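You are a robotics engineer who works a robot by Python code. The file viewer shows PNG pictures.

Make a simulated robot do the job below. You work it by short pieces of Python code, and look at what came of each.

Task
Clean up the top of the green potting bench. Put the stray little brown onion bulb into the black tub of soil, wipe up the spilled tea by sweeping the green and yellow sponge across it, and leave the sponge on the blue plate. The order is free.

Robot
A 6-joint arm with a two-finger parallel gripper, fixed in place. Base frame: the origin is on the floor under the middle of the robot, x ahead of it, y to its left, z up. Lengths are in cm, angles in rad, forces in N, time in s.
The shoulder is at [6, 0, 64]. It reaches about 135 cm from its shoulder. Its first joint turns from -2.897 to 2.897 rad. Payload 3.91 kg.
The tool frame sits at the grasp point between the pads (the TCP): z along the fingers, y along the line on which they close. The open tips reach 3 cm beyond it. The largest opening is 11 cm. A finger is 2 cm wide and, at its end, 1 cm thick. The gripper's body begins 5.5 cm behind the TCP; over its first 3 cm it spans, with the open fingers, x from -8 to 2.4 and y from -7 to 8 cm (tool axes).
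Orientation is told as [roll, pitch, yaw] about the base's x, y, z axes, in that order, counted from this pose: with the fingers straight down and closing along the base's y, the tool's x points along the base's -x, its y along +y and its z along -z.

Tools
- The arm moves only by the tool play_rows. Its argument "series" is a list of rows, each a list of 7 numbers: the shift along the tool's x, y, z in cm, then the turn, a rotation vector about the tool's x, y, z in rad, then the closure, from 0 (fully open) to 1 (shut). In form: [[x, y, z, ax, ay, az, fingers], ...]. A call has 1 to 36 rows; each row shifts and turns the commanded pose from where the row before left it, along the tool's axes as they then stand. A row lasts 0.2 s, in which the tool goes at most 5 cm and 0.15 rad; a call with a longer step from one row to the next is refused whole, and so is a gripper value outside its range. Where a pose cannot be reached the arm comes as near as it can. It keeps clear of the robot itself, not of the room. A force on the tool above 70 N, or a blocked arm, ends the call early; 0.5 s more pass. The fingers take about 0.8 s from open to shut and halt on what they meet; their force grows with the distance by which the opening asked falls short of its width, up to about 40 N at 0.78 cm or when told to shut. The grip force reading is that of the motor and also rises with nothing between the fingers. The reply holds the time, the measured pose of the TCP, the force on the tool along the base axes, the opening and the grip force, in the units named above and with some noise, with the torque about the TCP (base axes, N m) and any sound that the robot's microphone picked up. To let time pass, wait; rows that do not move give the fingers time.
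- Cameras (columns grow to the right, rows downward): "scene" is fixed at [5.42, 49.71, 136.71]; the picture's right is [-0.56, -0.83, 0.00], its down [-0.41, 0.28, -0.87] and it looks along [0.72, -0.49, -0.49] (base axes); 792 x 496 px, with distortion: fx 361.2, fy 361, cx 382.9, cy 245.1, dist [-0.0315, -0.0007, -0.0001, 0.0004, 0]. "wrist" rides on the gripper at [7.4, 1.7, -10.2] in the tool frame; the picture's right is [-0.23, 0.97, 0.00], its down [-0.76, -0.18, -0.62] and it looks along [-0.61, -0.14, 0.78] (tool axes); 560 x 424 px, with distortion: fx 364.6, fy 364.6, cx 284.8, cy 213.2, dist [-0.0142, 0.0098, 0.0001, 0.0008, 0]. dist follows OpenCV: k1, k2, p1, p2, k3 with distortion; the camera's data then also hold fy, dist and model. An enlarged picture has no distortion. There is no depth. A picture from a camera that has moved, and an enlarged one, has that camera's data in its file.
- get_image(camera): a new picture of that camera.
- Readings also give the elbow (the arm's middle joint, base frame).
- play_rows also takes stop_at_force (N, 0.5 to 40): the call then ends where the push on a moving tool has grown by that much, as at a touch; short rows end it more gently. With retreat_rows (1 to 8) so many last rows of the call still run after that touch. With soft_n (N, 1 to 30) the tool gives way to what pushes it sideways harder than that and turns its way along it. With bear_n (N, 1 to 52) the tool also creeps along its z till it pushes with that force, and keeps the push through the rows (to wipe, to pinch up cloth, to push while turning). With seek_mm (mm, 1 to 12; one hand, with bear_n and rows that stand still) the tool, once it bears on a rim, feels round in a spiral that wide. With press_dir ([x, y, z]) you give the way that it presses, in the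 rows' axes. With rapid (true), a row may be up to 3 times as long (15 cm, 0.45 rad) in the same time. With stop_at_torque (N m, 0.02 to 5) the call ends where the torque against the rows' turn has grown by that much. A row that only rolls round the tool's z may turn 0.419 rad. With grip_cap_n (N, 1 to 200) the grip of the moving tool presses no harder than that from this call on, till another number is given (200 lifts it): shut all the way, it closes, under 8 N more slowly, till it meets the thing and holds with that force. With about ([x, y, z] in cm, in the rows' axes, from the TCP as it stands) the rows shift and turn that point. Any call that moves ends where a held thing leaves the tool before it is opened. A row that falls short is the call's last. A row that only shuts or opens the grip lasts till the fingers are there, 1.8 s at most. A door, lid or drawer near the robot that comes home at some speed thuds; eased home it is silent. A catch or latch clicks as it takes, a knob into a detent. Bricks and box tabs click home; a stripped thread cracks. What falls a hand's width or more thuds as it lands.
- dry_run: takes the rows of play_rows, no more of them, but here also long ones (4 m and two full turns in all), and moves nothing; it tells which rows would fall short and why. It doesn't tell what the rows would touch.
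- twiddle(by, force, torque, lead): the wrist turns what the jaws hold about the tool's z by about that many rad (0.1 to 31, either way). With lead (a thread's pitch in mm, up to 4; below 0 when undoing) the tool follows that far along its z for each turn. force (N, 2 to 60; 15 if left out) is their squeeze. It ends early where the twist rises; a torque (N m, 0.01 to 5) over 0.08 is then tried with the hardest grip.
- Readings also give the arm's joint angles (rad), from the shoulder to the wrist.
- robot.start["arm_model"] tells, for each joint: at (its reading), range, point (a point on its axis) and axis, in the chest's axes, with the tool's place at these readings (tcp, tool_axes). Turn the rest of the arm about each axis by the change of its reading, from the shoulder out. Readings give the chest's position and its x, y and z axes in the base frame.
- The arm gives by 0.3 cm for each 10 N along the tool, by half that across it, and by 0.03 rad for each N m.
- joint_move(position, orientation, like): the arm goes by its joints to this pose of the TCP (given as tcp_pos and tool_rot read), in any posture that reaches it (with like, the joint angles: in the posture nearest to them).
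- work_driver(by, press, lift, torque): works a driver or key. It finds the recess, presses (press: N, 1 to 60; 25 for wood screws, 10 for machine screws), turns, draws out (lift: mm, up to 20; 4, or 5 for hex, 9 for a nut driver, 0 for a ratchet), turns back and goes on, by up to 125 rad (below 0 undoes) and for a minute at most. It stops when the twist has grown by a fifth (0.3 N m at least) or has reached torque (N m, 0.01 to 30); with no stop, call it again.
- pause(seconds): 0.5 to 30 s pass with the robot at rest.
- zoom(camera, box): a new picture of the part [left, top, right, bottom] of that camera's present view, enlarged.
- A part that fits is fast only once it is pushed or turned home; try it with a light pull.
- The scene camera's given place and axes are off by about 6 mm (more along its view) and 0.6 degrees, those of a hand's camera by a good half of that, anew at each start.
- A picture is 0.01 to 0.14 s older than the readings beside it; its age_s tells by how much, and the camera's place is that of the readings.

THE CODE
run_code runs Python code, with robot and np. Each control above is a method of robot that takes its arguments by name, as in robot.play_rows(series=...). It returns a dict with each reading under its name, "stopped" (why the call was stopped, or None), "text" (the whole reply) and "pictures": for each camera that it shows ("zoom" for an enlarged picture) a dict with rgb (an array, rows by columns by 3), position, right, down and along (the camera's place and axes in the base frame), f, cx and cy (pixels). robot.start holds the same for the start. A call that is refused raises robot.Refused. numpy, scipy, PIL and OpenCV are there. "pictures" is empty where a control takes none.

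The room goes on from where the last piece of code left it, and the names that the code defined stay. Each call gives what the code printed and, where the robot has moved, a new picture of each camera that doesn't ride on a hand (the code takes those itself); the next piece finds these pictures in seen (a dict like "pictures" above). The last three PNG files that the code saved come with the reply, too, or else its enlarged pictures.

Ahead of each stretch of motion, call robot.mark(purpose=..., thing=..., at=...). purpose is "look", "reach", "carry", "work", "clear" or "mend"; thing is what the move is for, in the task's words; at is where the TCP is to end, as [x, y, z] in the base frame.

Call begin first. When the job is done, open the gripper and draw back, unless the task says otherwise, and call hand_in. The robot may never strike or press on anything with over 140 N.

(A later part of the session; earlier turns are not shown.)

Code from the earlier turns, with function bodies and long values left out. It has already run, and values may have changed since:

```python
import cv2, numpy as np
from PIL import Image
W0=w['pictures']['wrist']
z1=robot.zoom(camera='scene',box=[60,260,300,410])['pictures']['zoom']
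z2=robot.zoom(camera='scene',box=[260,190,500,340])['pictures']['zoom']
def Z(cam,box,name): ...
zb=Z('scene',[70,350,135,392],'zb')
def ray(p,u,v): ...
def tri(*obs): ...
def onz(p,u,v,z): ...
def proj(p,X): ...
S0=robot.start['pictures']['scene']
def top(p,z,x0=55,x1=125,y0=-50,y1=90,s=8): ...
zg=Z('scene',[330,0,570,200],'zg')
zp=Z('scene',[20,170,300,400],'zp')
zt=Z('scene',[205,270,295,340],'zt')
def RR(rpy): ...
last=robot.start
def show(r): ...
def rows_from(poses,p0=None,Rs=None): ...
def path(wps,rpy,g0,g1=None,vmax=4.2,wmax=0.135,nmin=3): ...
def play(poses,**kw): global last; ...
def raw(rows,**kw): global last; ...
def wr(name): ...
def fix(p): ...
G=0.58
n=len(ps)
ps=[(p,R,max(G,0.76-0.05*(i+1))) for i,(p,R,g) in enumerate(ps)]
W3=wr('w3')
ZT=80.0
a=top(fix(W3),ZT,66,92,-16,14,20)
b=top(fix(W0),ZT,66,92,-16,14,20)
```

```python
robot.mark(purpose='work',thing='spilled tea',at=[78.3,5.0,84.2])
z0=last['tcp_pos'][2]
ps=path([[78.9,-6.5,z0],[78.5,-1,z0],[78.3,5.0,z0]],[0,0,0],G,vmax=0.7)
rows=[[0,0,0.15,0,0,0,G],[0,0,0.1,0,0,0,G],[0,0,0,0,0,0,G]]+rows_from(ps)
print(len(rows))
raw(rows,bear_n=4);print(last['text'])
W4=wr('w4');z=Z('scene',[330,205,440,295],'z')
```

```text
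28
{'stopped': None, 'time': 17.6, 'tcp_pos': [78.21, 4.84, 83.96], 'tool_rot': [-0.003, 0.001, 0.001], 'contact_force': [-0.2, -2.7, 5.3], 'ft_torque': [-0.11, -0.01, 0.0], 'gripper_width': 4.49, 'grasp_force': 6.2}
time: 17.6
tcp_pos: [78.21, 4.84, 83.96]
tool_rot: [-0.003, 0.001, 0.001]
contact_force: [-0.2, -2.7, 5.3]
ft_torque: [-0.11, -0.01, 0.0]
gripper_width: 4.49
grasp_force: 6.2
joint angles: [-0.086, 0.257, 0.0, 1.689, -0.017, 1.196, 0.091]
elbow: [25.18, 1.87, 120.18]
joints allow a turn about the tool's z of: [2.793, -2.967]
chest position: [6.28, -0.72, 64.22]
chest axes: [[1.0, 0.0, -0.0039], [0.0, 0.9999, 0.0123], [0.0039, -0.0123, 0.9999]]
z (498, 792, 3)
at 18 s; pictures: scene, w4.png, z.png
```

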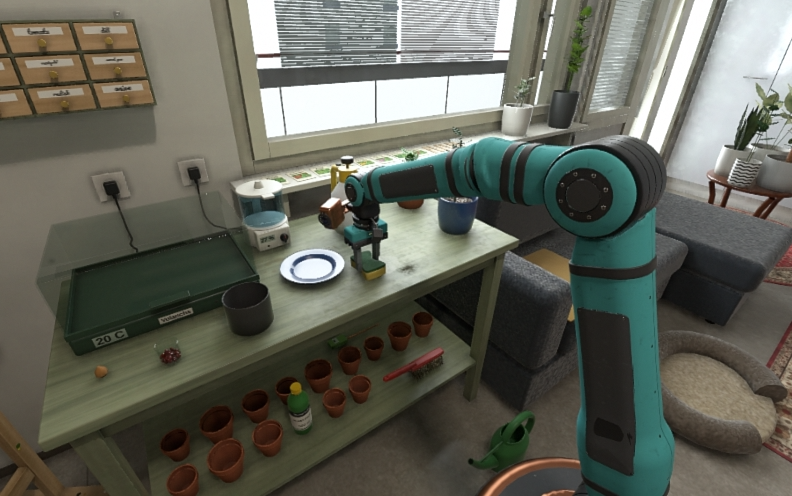

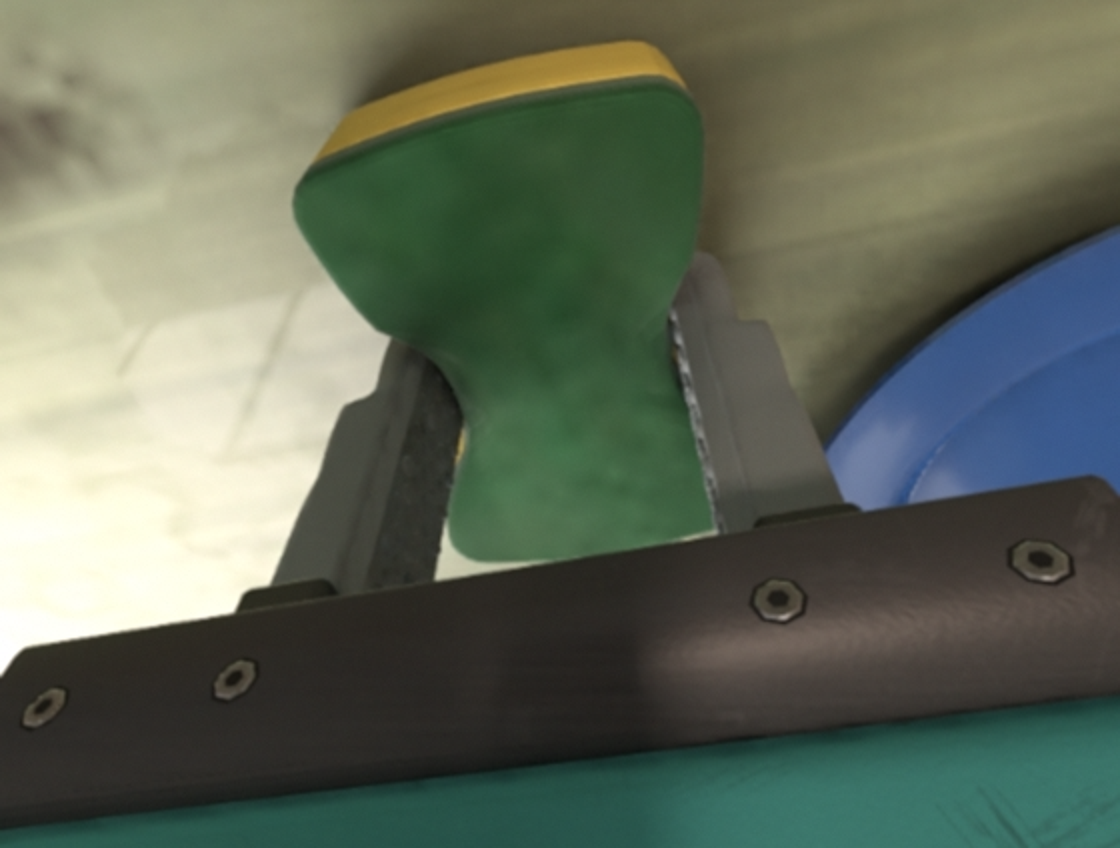

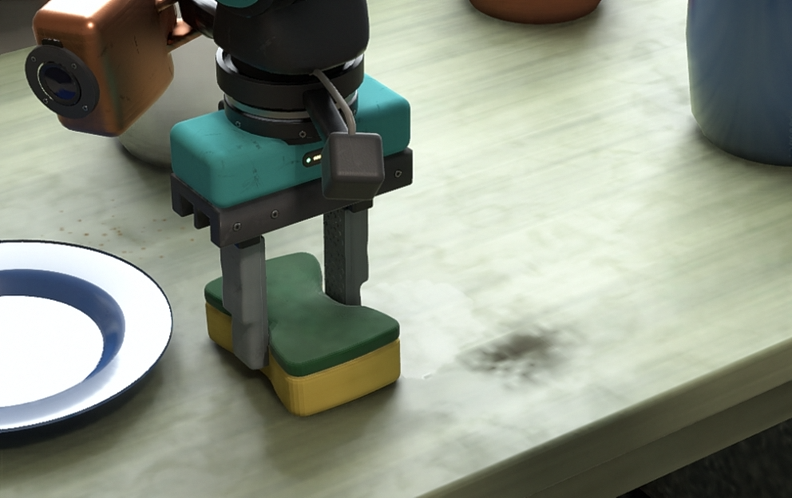

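```python
zs2=Z('scene',[355,222,450,282],'zs2')
zw2=Z('wrist',[0,0,280,260],'zw2')
Image.fromarray(top(fix(W4),ZT,66,92,-16,14,30)).save('t1.png')
```

```text
zs2 (498, 792, 3)
zw2 (420, 560, 3)
at 18 s; pictures: zs2.png, zw2.png, t1.png
```

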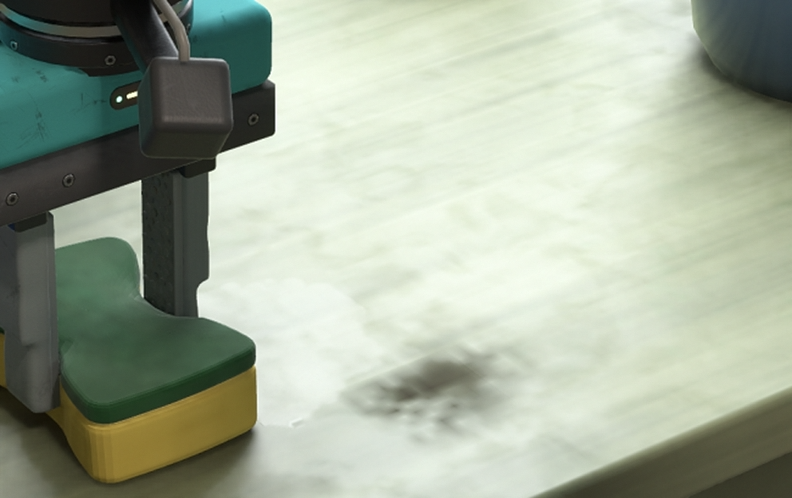

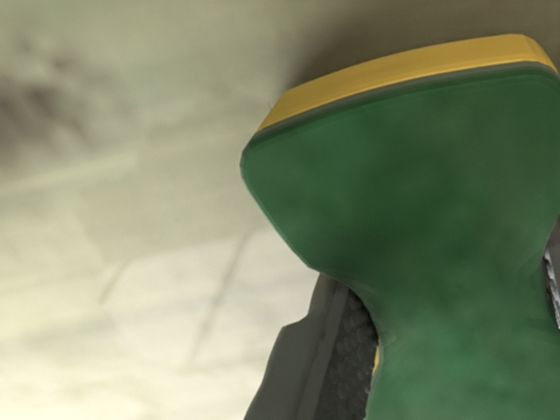

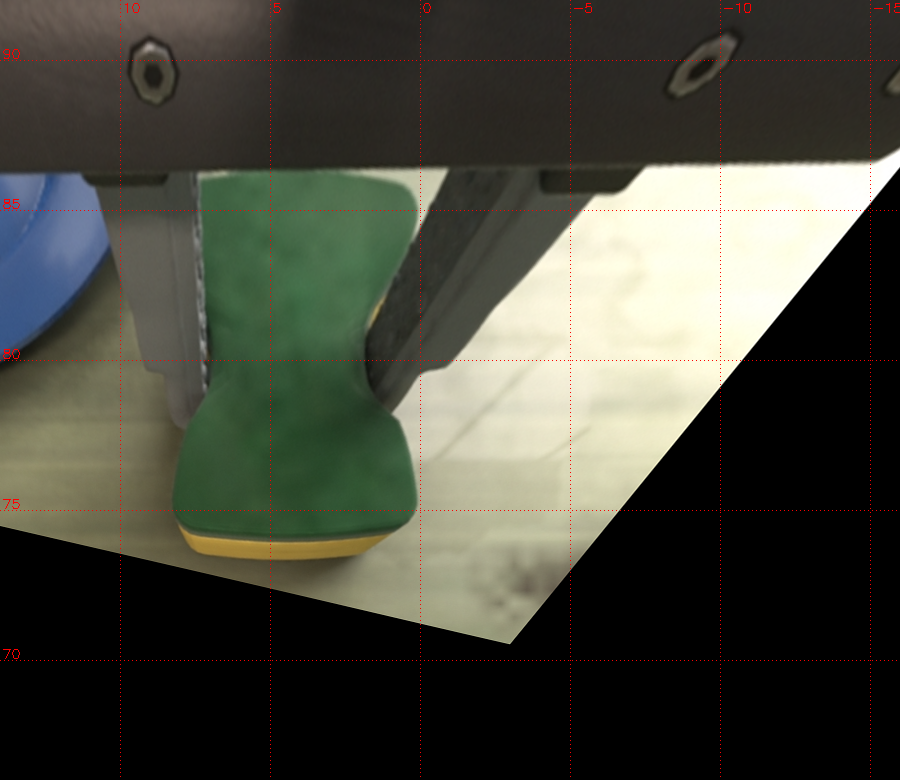

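```python
z0=last['tcp_pos'][2]
robot.mark(purpose='work',thing='spilled tea',at=[77.2,-8.5,z0])
ps=path([[76.8,3.2,z0],[76.8,-1,z0],[77.2,-8.5,z0]],[0,0,0],G,vmax=0.7)
print(len(ps))
play(ps,bear_n=4)
W5=wr('w5');zs3=Z('scene',[345,222,440,282],'zs3')
```

```text
23
{'stopped': None, 'time': 22.6, 'tcp_pos': [77.26, -8.46, 83.81], 'tool_rot': [0.004, 0.0, 0.004], 'contact_force': [0.1, 2.3, 4.2], 'ft_torque': [0.14, -0.01, -0.01], 'gripper_width': 4.49, 'grasp_force': 6.5}
zs3 (498, 792, 3)
at 23 s; pictures: scene, w5.png, zs3.png
```

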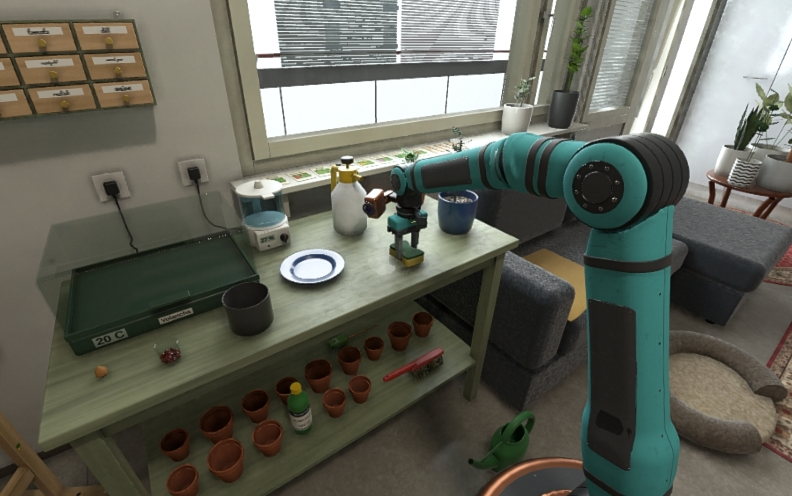

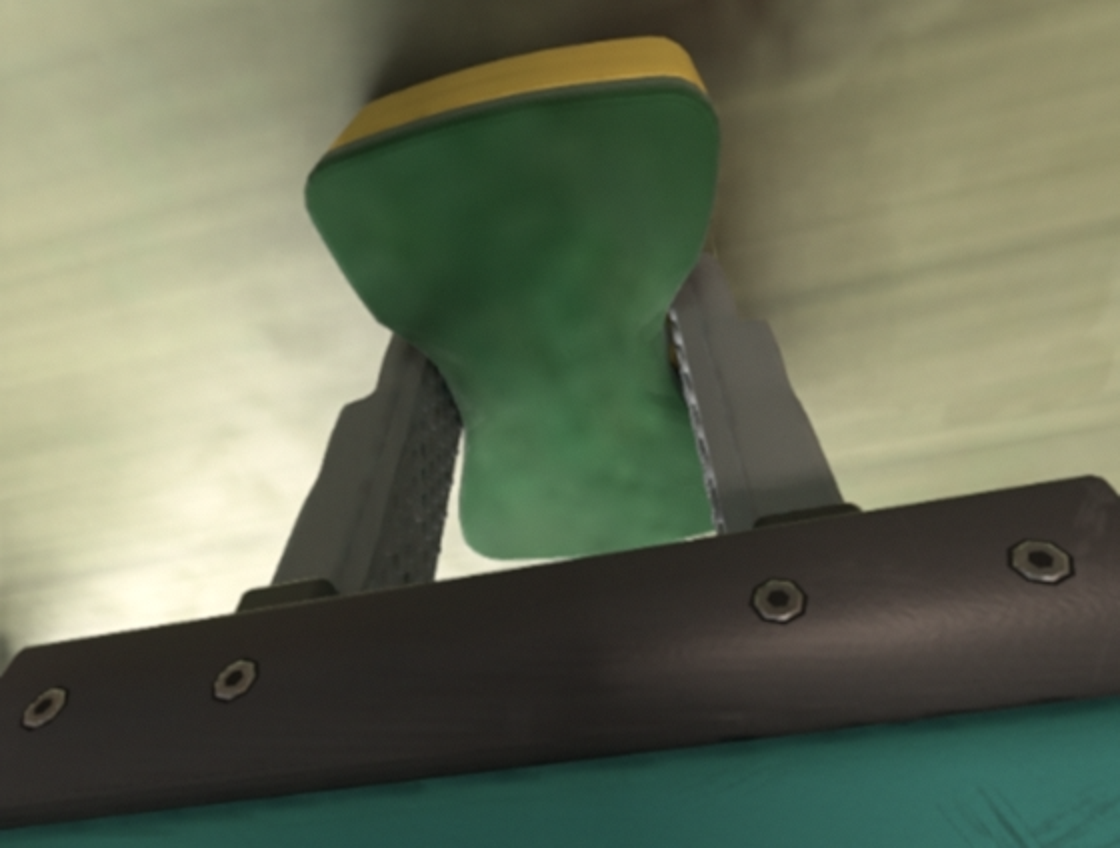

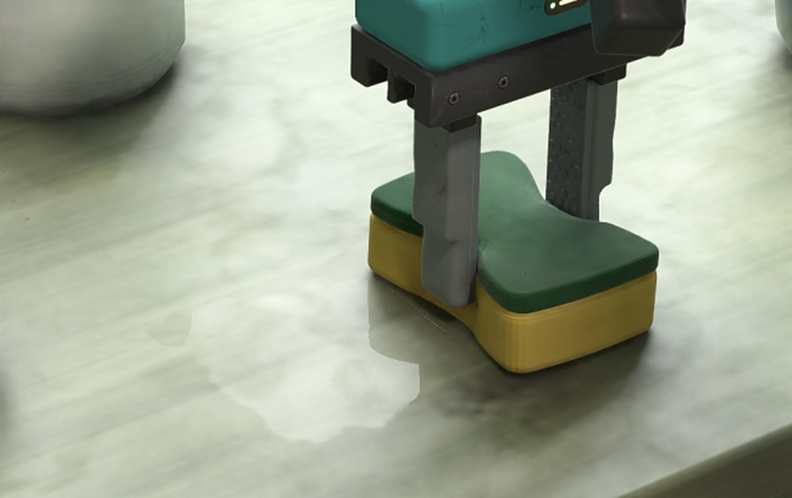

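```python
z=Z('scene',[380,250,412,270],'za')
z=Z('wrist',[320,40,480,180],'zb')
# plate centre from the start pictures
def circ(P):
    P=np.array(P)[:,:2];A=np.c_[2*P,np.ones(len(P))];s=np.linalg.lstsq(A,(P**2).sum(1),rcond=None)[0];return s[:2].round(2),round(float(np.sqrt(s[2]+s[0]**2+s[1]**2)),2)
for h in (81,81.5,82,82.5):
    print(h,circ([onz(z2,*q,h) for q in [(67,265),(90,222),(140,200),(195,194),(250,206),(280,240),(260,280),(200,305),(150,309),(95,298)]]),
      circ([onz(fix(W0),q[0]/2,q[1]/2,h) for q in [(738,432),(750,388),(790,350),(835,329),(755,475),(795,497),(840,503),(890,493),(922,476)]]))
print([onz(fix(W4),q[0]/2,q[1]/2,81.7) for q in [(828,452),(900,362),(1000,286),(1115,227)]])
```

```text
za (498, 792, 3)
zb (420, 560, 3)
81 (array([88.58, 17.65]), 9.23) (array([87.47, 18.21]), 9.26)
81.5 (array([87.83, 17.94]), 9.15) (array([87.03, 18.06]), 9.16)
82 (array([87.09, 18.22]), 9.06) (array([86.59, 17.9 ]), 9.05)
82.5 (array([86.34, 18.51]), 8.98) (array([86.15, 17.74]), 8.95)
[array([82.3 , 10.01, 81.7 ]), array([80.19, 11.45, 81.7 ]), array([78.84, 13.19, 81.7 ]), array([78.07, 15.02, 81.7 ])]
at 23 s; pictures: za.png, zb.png
```

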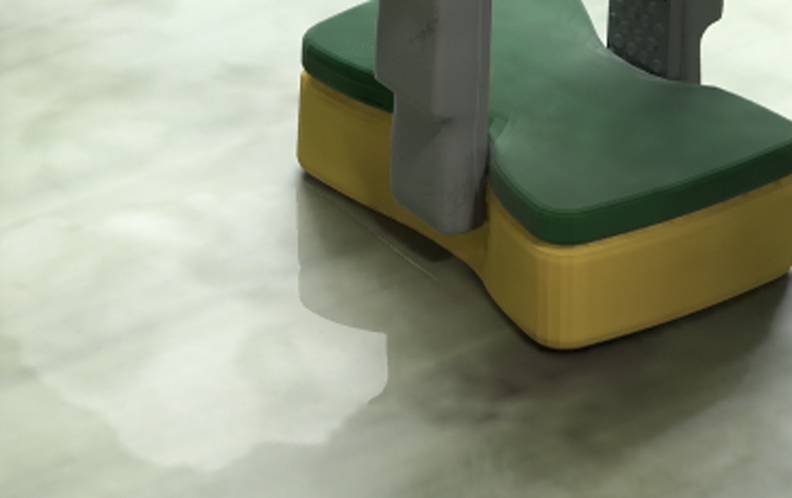

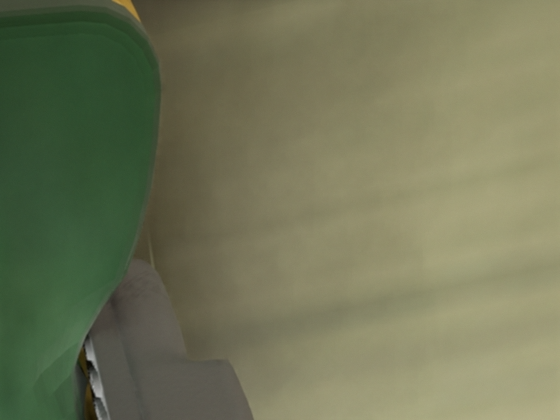

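```python
z0=last['tcp_pos'][2]
robot.mark(purpose='work',thing='spilled tea',at=[78.6,4.6,z0])
ps=path([[78.3,-4,z0],[78.6,4.6,z0]],[0,0,0],G,vmax=1.0)
play(ps,bear_n=4)
def intool(p,pos,rot):
    R=RR(rot);q=dict(p);q['position']=R.T@(np.array(p['position'])-pos)
    for k in('right','down','along'):q[k]=R.T@np.array(p[k])
    return q
cA=intool(zg,[55.04,2.08,116.41],[0,0,0])
cB=intool(robot.zoom(camera='scene',box=[355,195,465,285])['pictures']['zoom'],[78.64,-14.14,84.43],[0,0,1.206])
print('lens',tri((cA,232,248),(cB,383,127)))
print('corner low',tri((cA,220,285),(cB,355,180)))
print('corner top',tri((cA,216,200),(cB,365,73)))
# lid corners, front taken at x=85
for q in [(130,245),(582,112),(195,362),(619,228)]:
    o,d=ray(zp,*q);print(q,(o+d*(84.5-o[0])/d[0]).round(1))
print(onz(zp,222,397,80),onz(zp,543,303,80))
z=Z('scene',[300,180,440,295],'z')
```

```text
{'stopped': None, 'time': 26.2, 'tcp_pos': [78.65, 4.52, 83.87], 'tool_rot': [-0.008, 0.002, -0.008], 'contact_force': [0.1, -2.7, 4.5], 'ft_torque': [-0.1, -0.01, -0.01], 'gripper_width': 4.49, 'grasp_force': 6.8}
lens (array([ -7.46,   8.73, -11.57]), [0.02, 0.02])
corner low (array([-8.82,  8.87, -8.88]), [0.1, 0.1])
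corner top (array([ -8.63,   9.34, -14.74]), [0.02, 0.02])
(130, 245) [84.5 73.2 98.9]
(582, 112) [ 84.5  34.9 101.1]
(195, 362) [84.5 73.6 85.5]
(619, 228) [84.5 33.5 85.2]
[85.4  73.49 80.  ] [82.38 43.86 80.  ]
z (498, 792, 3)
at 26 s; pictures: scene, z.png
```

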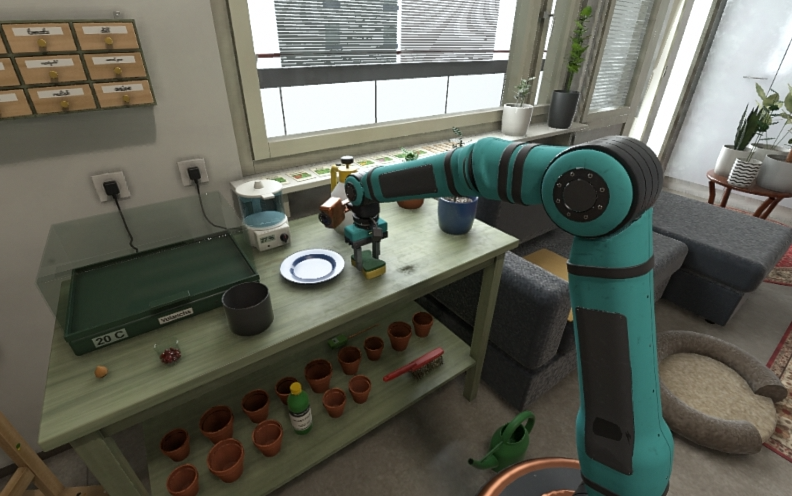

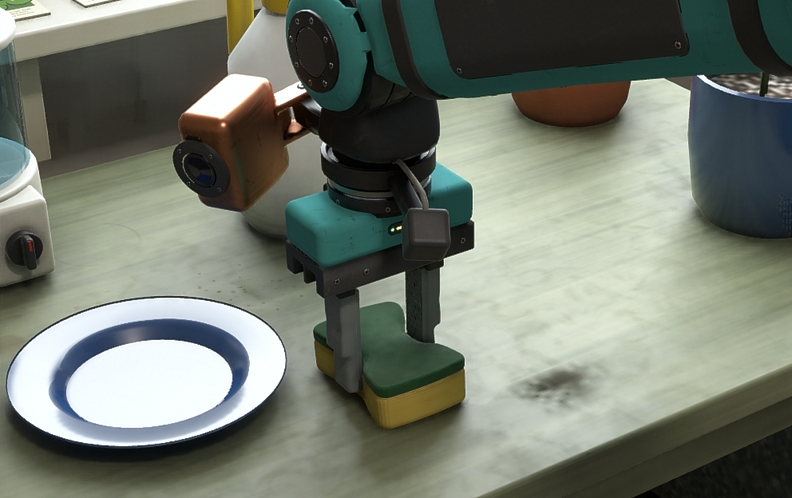

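```python
robot.mark(purpose='carry',thing='green and yellow sponge',at=[86.5,18.0,85.0])
ps=path([[79.0,5.2,88.3],[83,12,90.0],[86.3,17.6,88.8],[86.5,18.0,86.6]],[0,0,0],G,vmax=2.8)
play(ps)
W6=wr('w6');z=Z('scene',[265,200,425,300],'z')
```

```text
{'stopped': None, 'time': 28.8, 'tcp_pos': [86.44, 18.16, 86.59], 'tool_rot': [0.001, -0.002, 0.004], 'contact_force': [-0.3, -0.7, -0.9], 'ft_torque': [0.0, -0.02, -0.03], 'gripper_width': 4.47, 'grasp_force': 6.0}
z (498, 792, 3)
at 29 s; pictures: scene, w6.png, z.png
```

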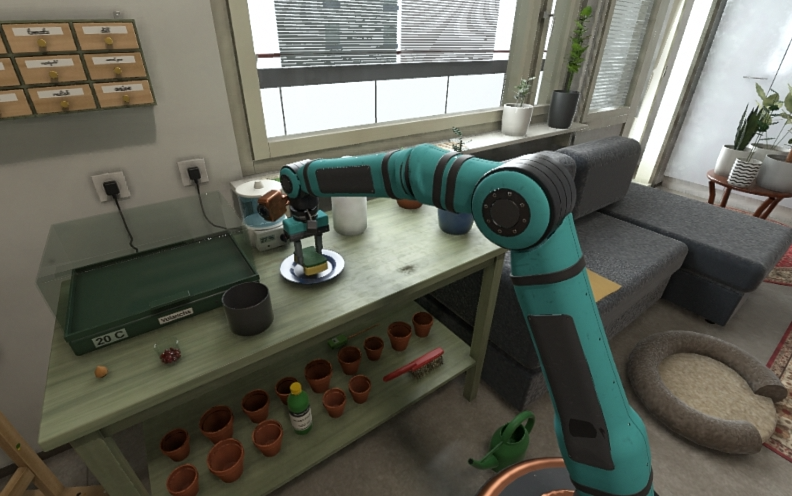

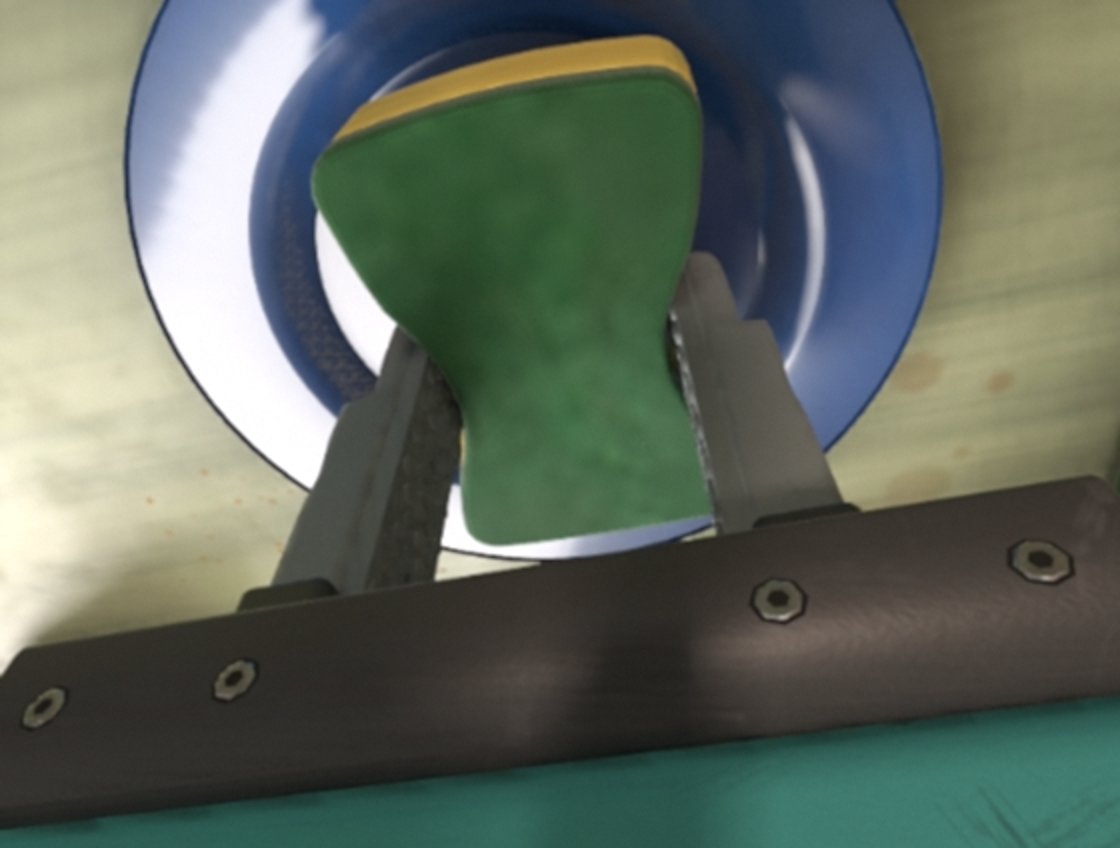

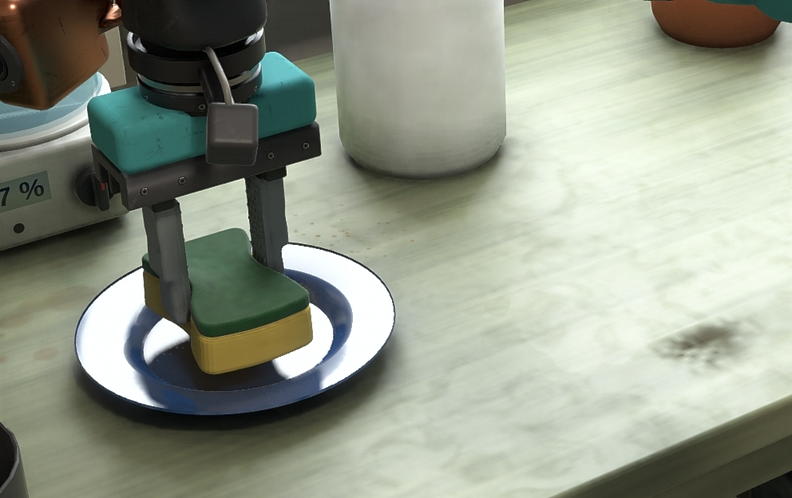

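```python
c,r=circ([onz(fix(W6),q[0]/2,q[1]/2,82.2) for q in [(162,2),(125,150),(160,320),(240,435),(305,490),(520,559),(825,448),(905,340),(942,190),(897,2)]]);print(c,r)
dx,dy=np.clip(c-np.array(last['tcp_pos'][:2]),-.6,.6)
robot.mark(purpose='carry',thing='green and yellow sponge',at=[float(c[0]),float(c[1]),84.9])
raw([[-dx/2,dy/2,0.4,0,0,0,G]]*2+[[0,0,0.25,0,0,0,G]]*6,stop_at_force=2)
z=Z('scene',[265,220,365,295],'z')
```

```text
[86.6  17.65] 8.6
{'stopped': "stopped in row 8: the force on the tool changed by as much as was asked; the commanded pose now lies on the row's line, as far along as the tool got", 'time': 30.9, 'tcp_pos': [86.63, 17.51, 84.96], 'tool_rot': [0.001, -0.002, 0.004], 'contact_force': [0.2, -0.3, -0.1], 'ft_torque': [-0.03, 0.02, -0.02], 'gripper_width': 4.47, 'grasp_force': 5.9}
z (498, 792, 3)
at 31 s; pictures: scene, z.png
```

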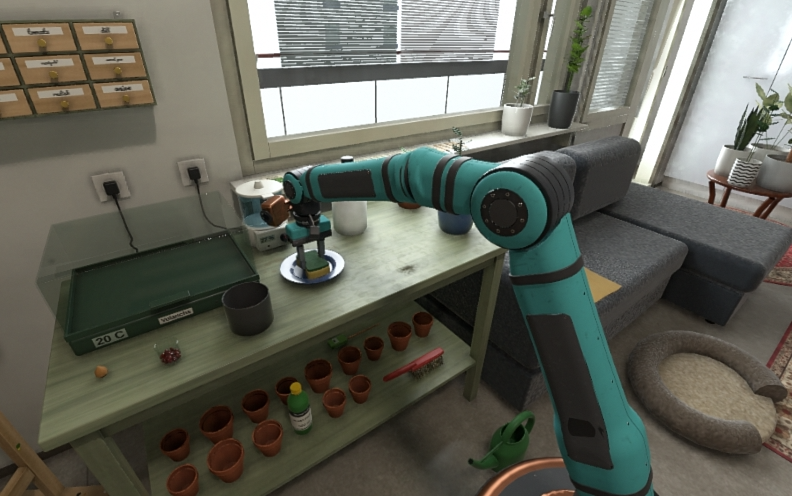

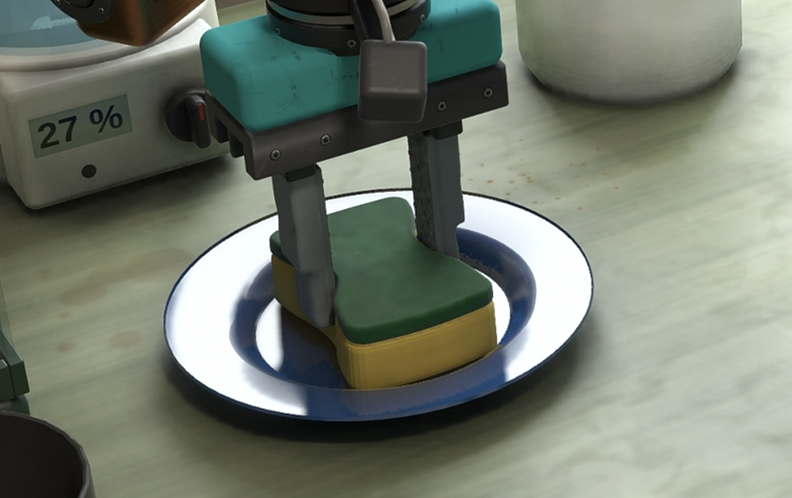

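```python
robot.mark(purpose='clear',thing='green and yellow sponge',at=[72.5,37,101])
p0=np.array(last['tcp_pos']);Rn=RR(last['tool_rot'])
YB=np.radians(45)
ps=path([[86.4,17.5,91.5],[81,22,98.5],[72.5,37,101]],[0,0,0],0.27,vmax=4)
n=len(ps)
out=[(p0,Rn,0.47),(p0,Rn,0.27)]
k0=next(i for i,q in enumerate(ps) if q[0][2]>90)
for i,(p,R,g) in enumerate(ps):
    a=np.clip((i-k0+1)/(n-k0),0,1)
    out.append((p,RR([0,0,np.radians(35)*a]),0.27+0.15*a))
print(n,k0)
play(out)
W7=wr('w7');z=Z('scene',[200,200,440,350],'z')
```

```text
12 2
{'stopped': None, 'time': 34.9, 'tcp_pos': [72.39, 37.03, 100.93], 'tool_rot': [-0.002, 0.0, 0.61], 'contact_force': [-0.6, 0.3, -0.3], 'ft_torque': [-0.01, -0.04, 0.0], 'gripper_width': 6.38, 'grasp_force': 0.0}
z (498, 792, 3)
at 35 s; pictures: scene, w7.png, z.png
```

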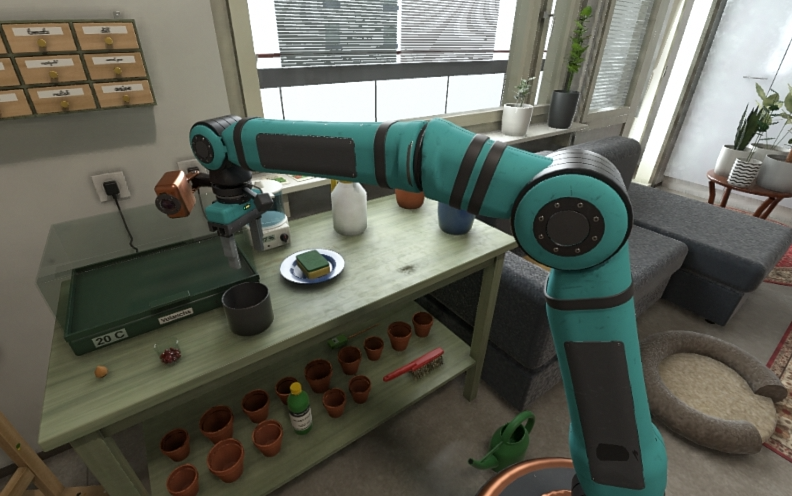

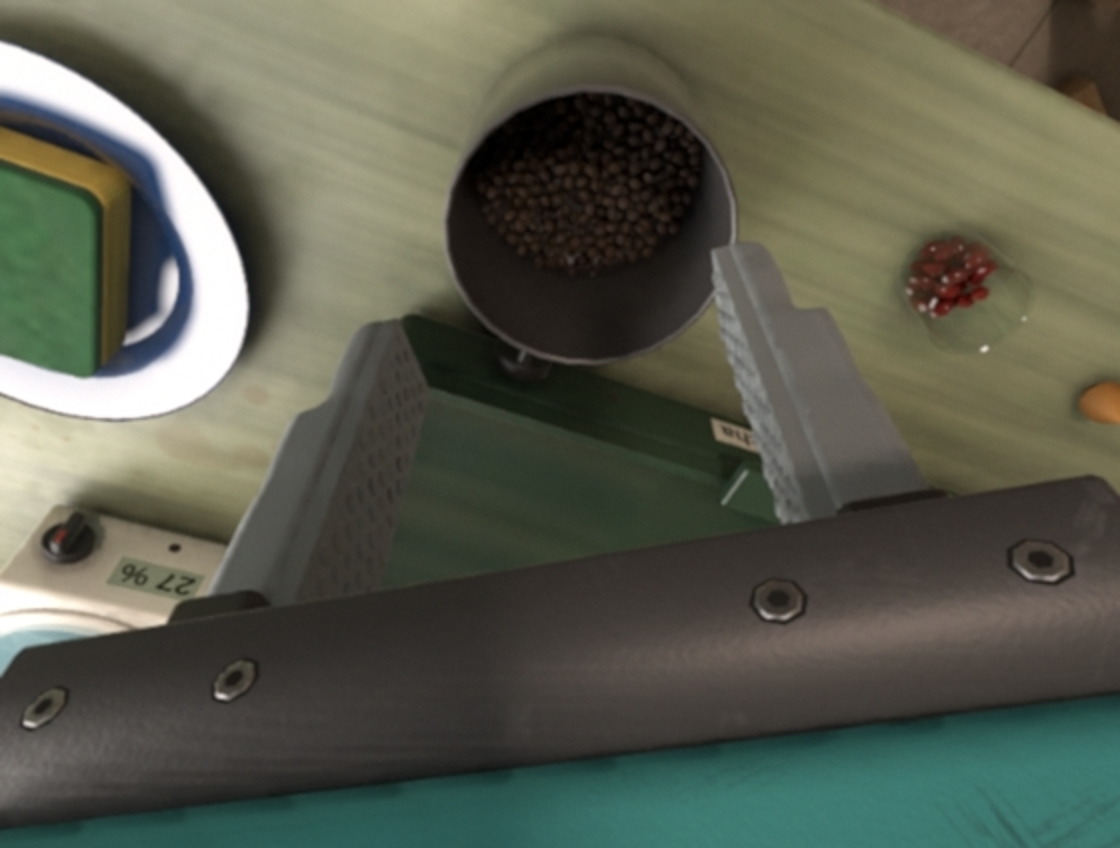

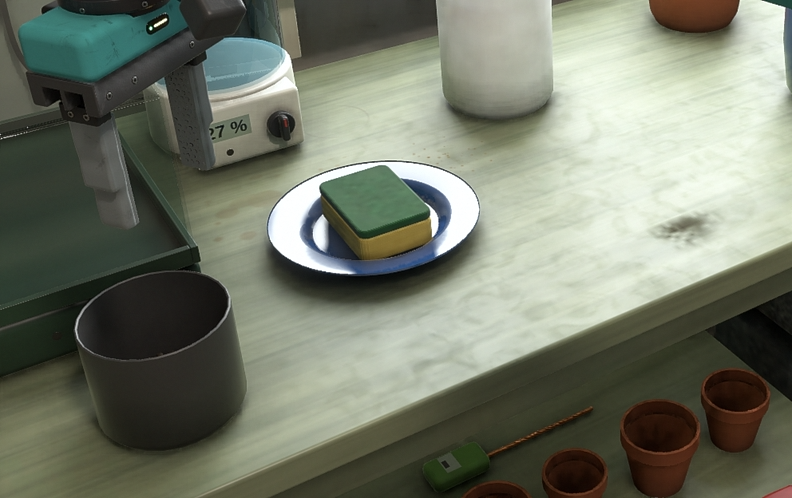

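```python
F7=fix(W7)
rimw=[(446,230),(470,150),(530,100),(600,87),(680,115),(728,175),(735,225),(690,328),(600,363),(520,350),(465,298)]
rims=[(199,210),(215,165),(280,115),(400,84),(490,98),(533,145),(510,198),(420,257),(320,279),(230,260)]
for h in (87.5,88,88.5,89,89.5):
    print(h,circ([onz(F7,q[0]/2,q[1]/2,h) for q in rimw]),circ([onz(zt,*q,h) for q in rims]))
soil=[(480,200),(500,240),(540,268),(590,275),(640,262),(680,228),(700,175)]
for h in (81,82,83,84):print('soil',h,circ([onz(F7,q[0]/2,q[1]/2,h) for q in soil]))
print('bulb',tri((zb,385,262),(F7,1105/2,402/2)),onz(zb,385,262,81.2))
print('glass',tri((z1,375,312),(F7,950/2,277/2)))
print('handle',tri((z1,436,101),(F7,724/2,503/2)),tri((z1,440,117),(F7,747/2,470/2)))
print('label',tri((z1,445,155),(F7,714/2,440/2)),tri((z1,450,172),(F7,711/2,418/2)))
```

```text
87.5 (array([74.89, 38.98]), 5.02) (array([75.78, 39.07]), 5.01)
88 (array([74.69, 38.88]), 4.91) (array([75.07, 39.17]), 4.96)
88.5 (array([74.48, 38.78]), 4.8) (array([74.35, 39.28]), 4.91)
89 (array([74.28, 38.69]), 4.7) (array([73.64, 39.39]), 4.86)
89.5 (array([74.07, 38.59]), 4.59) (array([72.92, 39.5 ]), 4.8)
soil 81 (array([74.78, 38.88]), 4.7)
soil 82 (array([74.47, 38.73]), 4.55)
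soil 83 (array([74.15, 38.58]), 4.39)
soil 84 (array([73.83, 38.44]), 4.23)
bulb (array([75.88, 68.63, 80.75]), [0.18, 0.18]) [75.55 68.61 81.2 ]
glass (array([73.15, 56.44, 80.6 ]), [0.15, 0.15])
handle (array([84.13, 49.44, 87.69]), [0.12, 0.12]) (array([82.14, 49.5 , 87.55]), [0.15, 0.15])
label (array([84.39, 49.93, 82.81]), [0.18, 0.18]) (array([84.18, 49.93, 81.32]), [0.24, 0.24])
at 35 s; pictures: none, as the robot has not moved
```

```python
print('hinge',tri((cA,302,200),(cB,300,8)))
robot.mark(purpose='reach',thing='onion bulb',at=[75.7,68.6,83.4])
ps=path([[73.5,55,98.5],[75.0,66,93.5],[75.4,68.4,89.5]],[0,0,YB],0.42,0.48,vmax=4)
print(len(ps),robot.dry_run(series=rows_from(ps))['text'])
play(ps)
W8=wr('w8');z=Z('scene',[10,230,230,400],'z')
```

```text
hinge (array([ -9.51,   0.62, -14.45]), [0.2, 0.2])
12 every row is in reach
{'stopped': None, 'time': 38.3, 'tcp_pos': [75.24, 68.36, 89.59], 'tool_rot': [0.003, -0.001, 0.785], 'contact_force': [0.6, 0.1, -0.5], 'ft_torque': [-0.01, 0.0, -0.02], 'gripper_width': 5.74, 'grasp_force': 0.1}
z (498, 792, 3)
at 38 s; pictures: scene, w8.png, z.png
```

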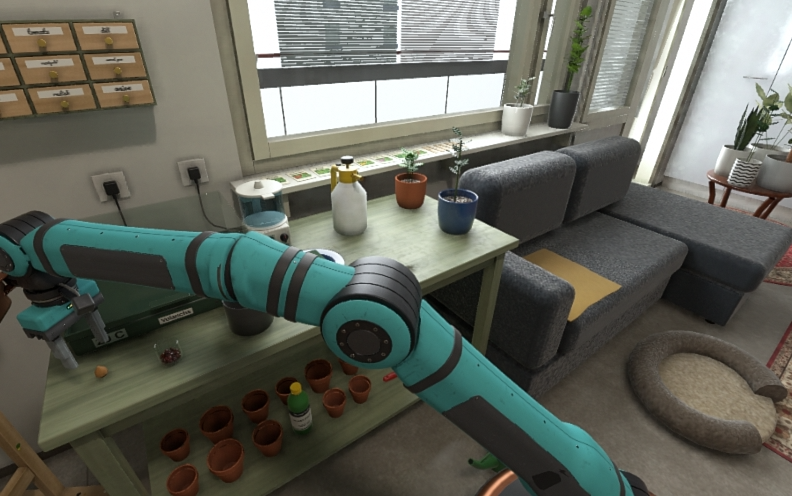

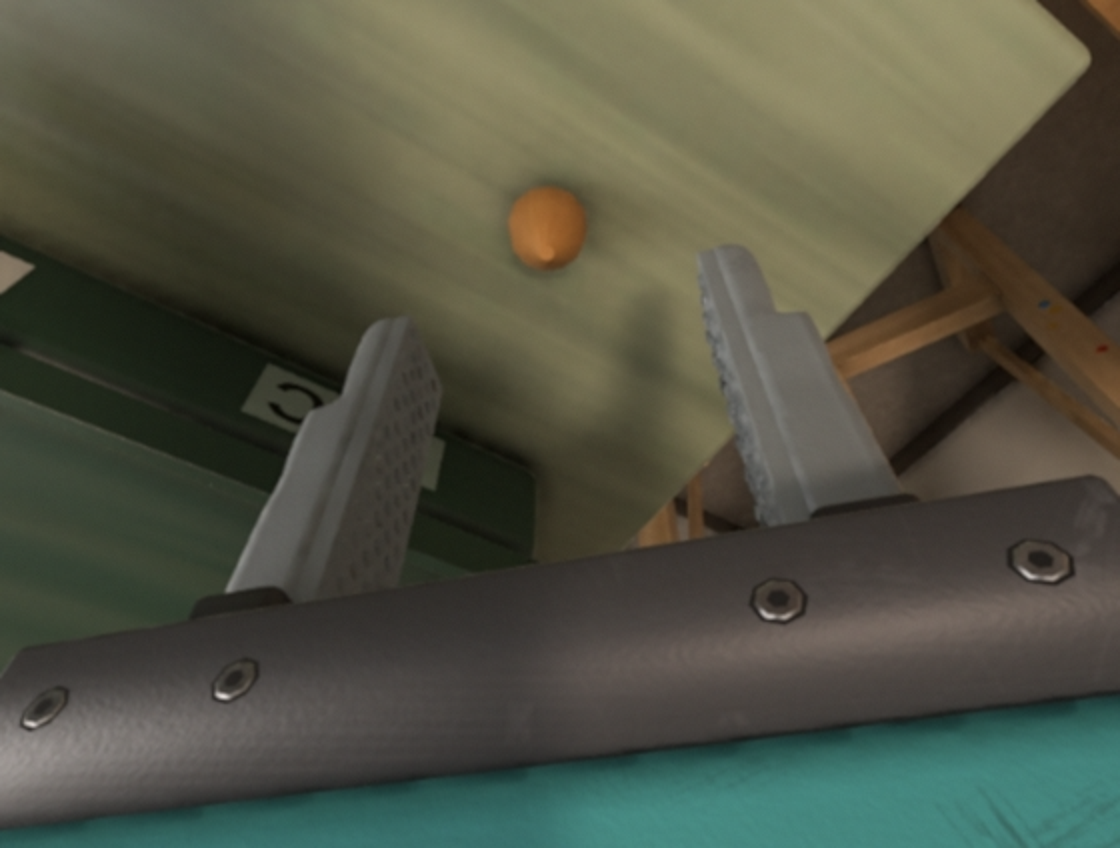

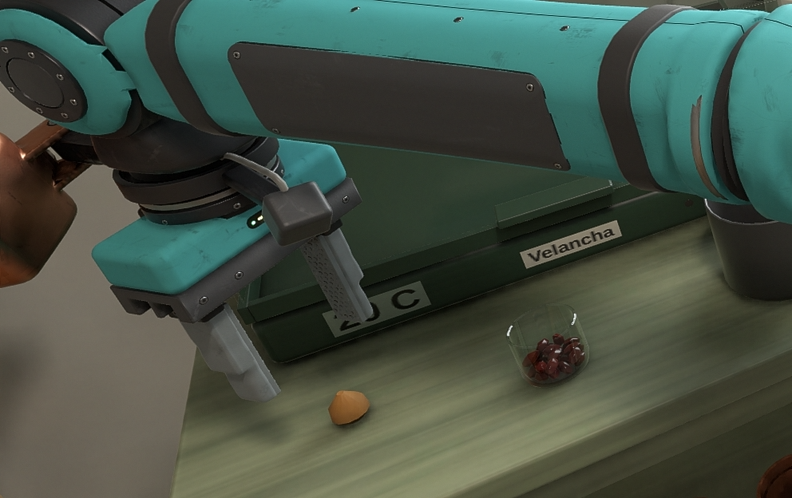

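```python
F8=fix(W8)
print('apex',tri((zb,348,198),(F8,548/2-.25,257/2-.25)))
print('mid',tri((zb,387,268),(F8,547/2-.25,226/2-.25)),tri((F7,1103/2,401/2),(F8,547/2-.25,226/2-.25)))
for h in (80.6,81):print(circ([onz(F8,q[0]/2-.25,q[1]/2-.25,h) for q in [(508,228),(520,198),(548,185),(575,195),(587,226),(577,256),(520,257)]]))
print('prop corner',tri((zb,95,80),(F8,534/2,470/2)))
print('label',tri((z1,226,222),(F8,243/2,410/2)),tri((z1,237,250),(F8,269/2,364/2)))
print('bench corner',tri((S0,39,445),(F8,1096/2,57/2)))
print('lid edge',[onz(F8,q[0]/2,q[1]/2,86.5) for q in [(0,390),(265,497)]])
zz=Z('wrist',[230,75,320,150],'zz')
```

```text
apex (array([75.93, 68.55, 82.47]), [0.17, 0.17])
mid (array([75.84, 68.48, 80.83]), [0.22, 0.22]) (array([75.81, 68.26, 80.76]), [0.07, 0.07])
(array([75.98, 68.35]), 1.14)
(array([75.82, 68.27]), 1.12)
prop corner (array([83.98, 72.86, 80.67]), [0.34, 0.34])
label (array([83.38, 63.31, 84.09]), [0.01, 0.01]) (array([83.52, 63.37, 81.62]), [0.09, 0.09])
bench corner (array([65.2 , 78.19, 79.42]), [0.09, 0.09])
lid edge [array([83.41, 58.72, 86.5 ]), array([83.55, 64.77, 86.5 ])]
zz (420, 560, 3)
at 38 s; pictures: zz.png
```

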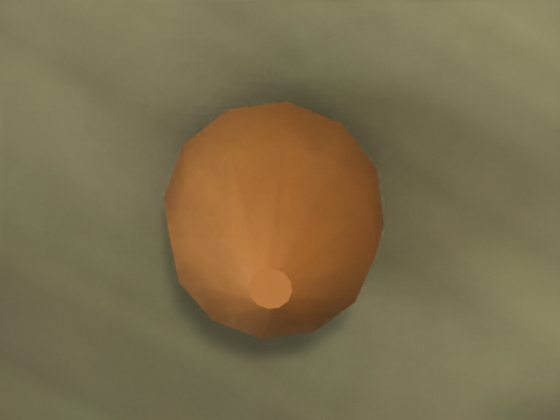

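```python
robot.mark(purpose='reach',thing='onion bulb',at=[75.85,68.35,83.35])
ps=path([[75.8,68.35,86],[75.85,68.35,83.35]],[0,0,YB],0.48,nmin=5)
play(ps,stop_at_force=5)
W9=wr('w9');z=Z('scene',[50,325,160,395],'z')
```

```text
{'stopped': None, 'time': 41.3, 'tcp_pos': [75.91, 68.25, 83.33], 'tool_rot': [0.003, -0.001, 0.785], 'contact_force': [0.0, -0.8, -0.5], 'ft_torque': [0.0, 0.0, 0.03], 'gripper_width': 5.74, 'grasp_force': 0.1}
z (498, 792, 3)
at 41 s; pictures: scene, w9.png, z.png
```

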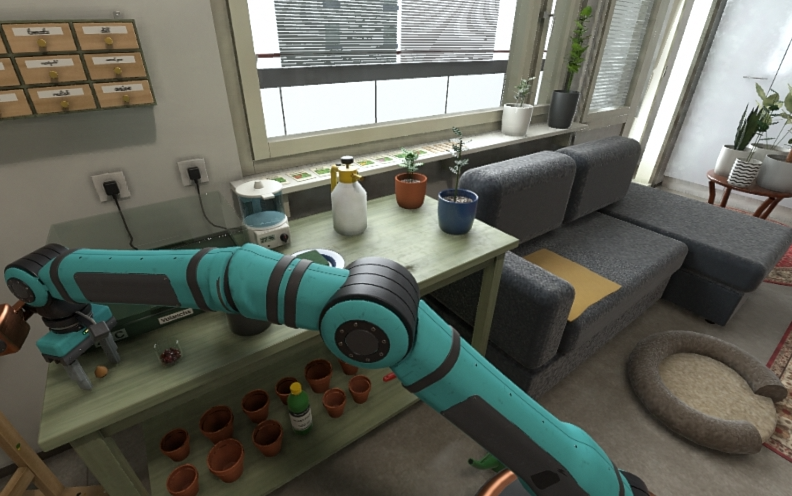

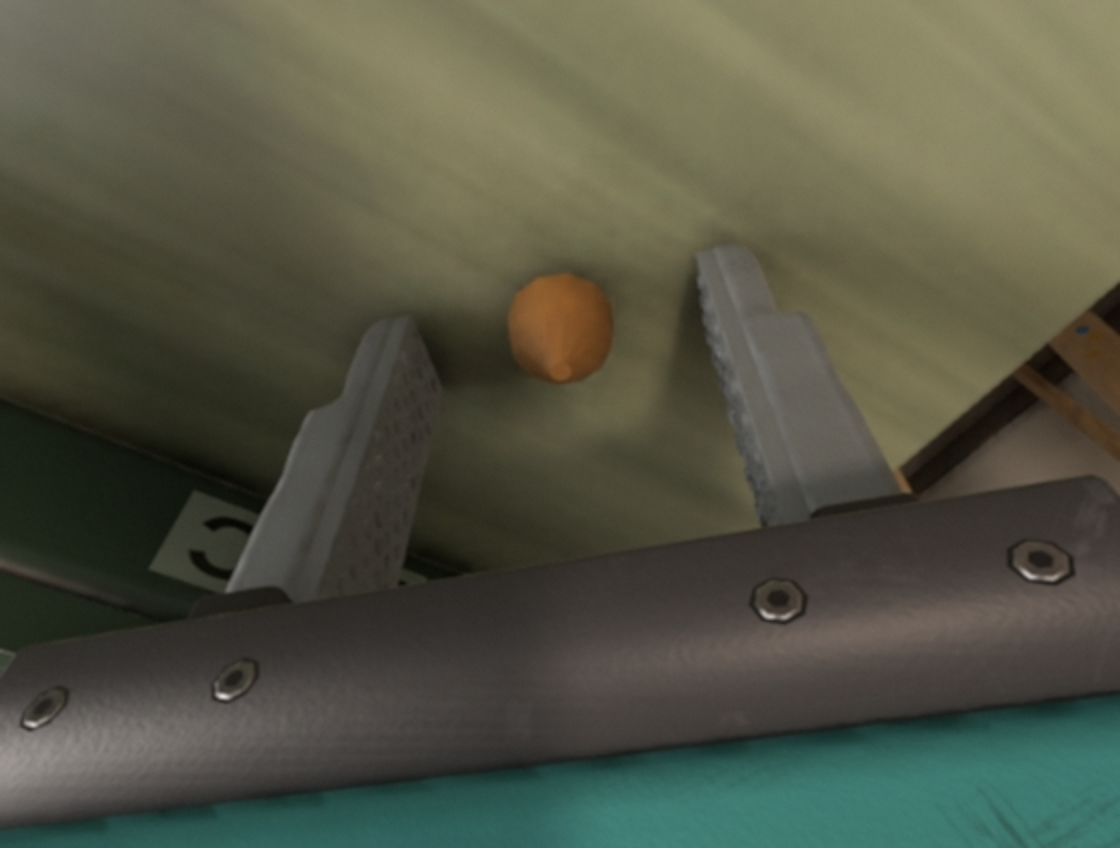

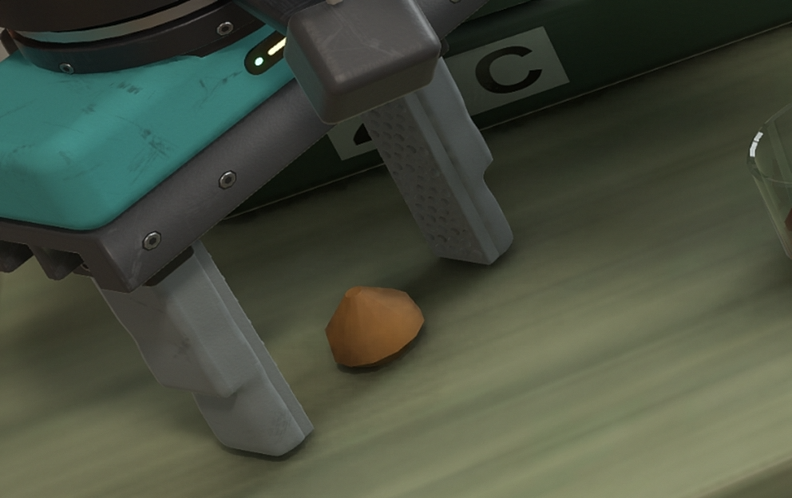

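```python
raw([[0.1,0,0.1,0,0,0,0.6],[0,0,0,0,0,0,1.0]],grip_cap_n=10)
W10=wr('w10');z=Z('scene',[50,325,160,395],'z')
```

```text
{'stopped': None, 'time': 44.2, 'tcp_pos': [76.03, 68.25, 83.22], 'tool_rot': [0.005, -0.003, 0.785], 'contact_force': [0.0, -0.4, 0.4], 'ft_torque': [0.02, 0.04, 0.01], 'gripper_width': 2.04, 'grasp_force': 7.2}
z (498, 792, 3)
at 44 s; pictures: scene, w10.png, z.png
```

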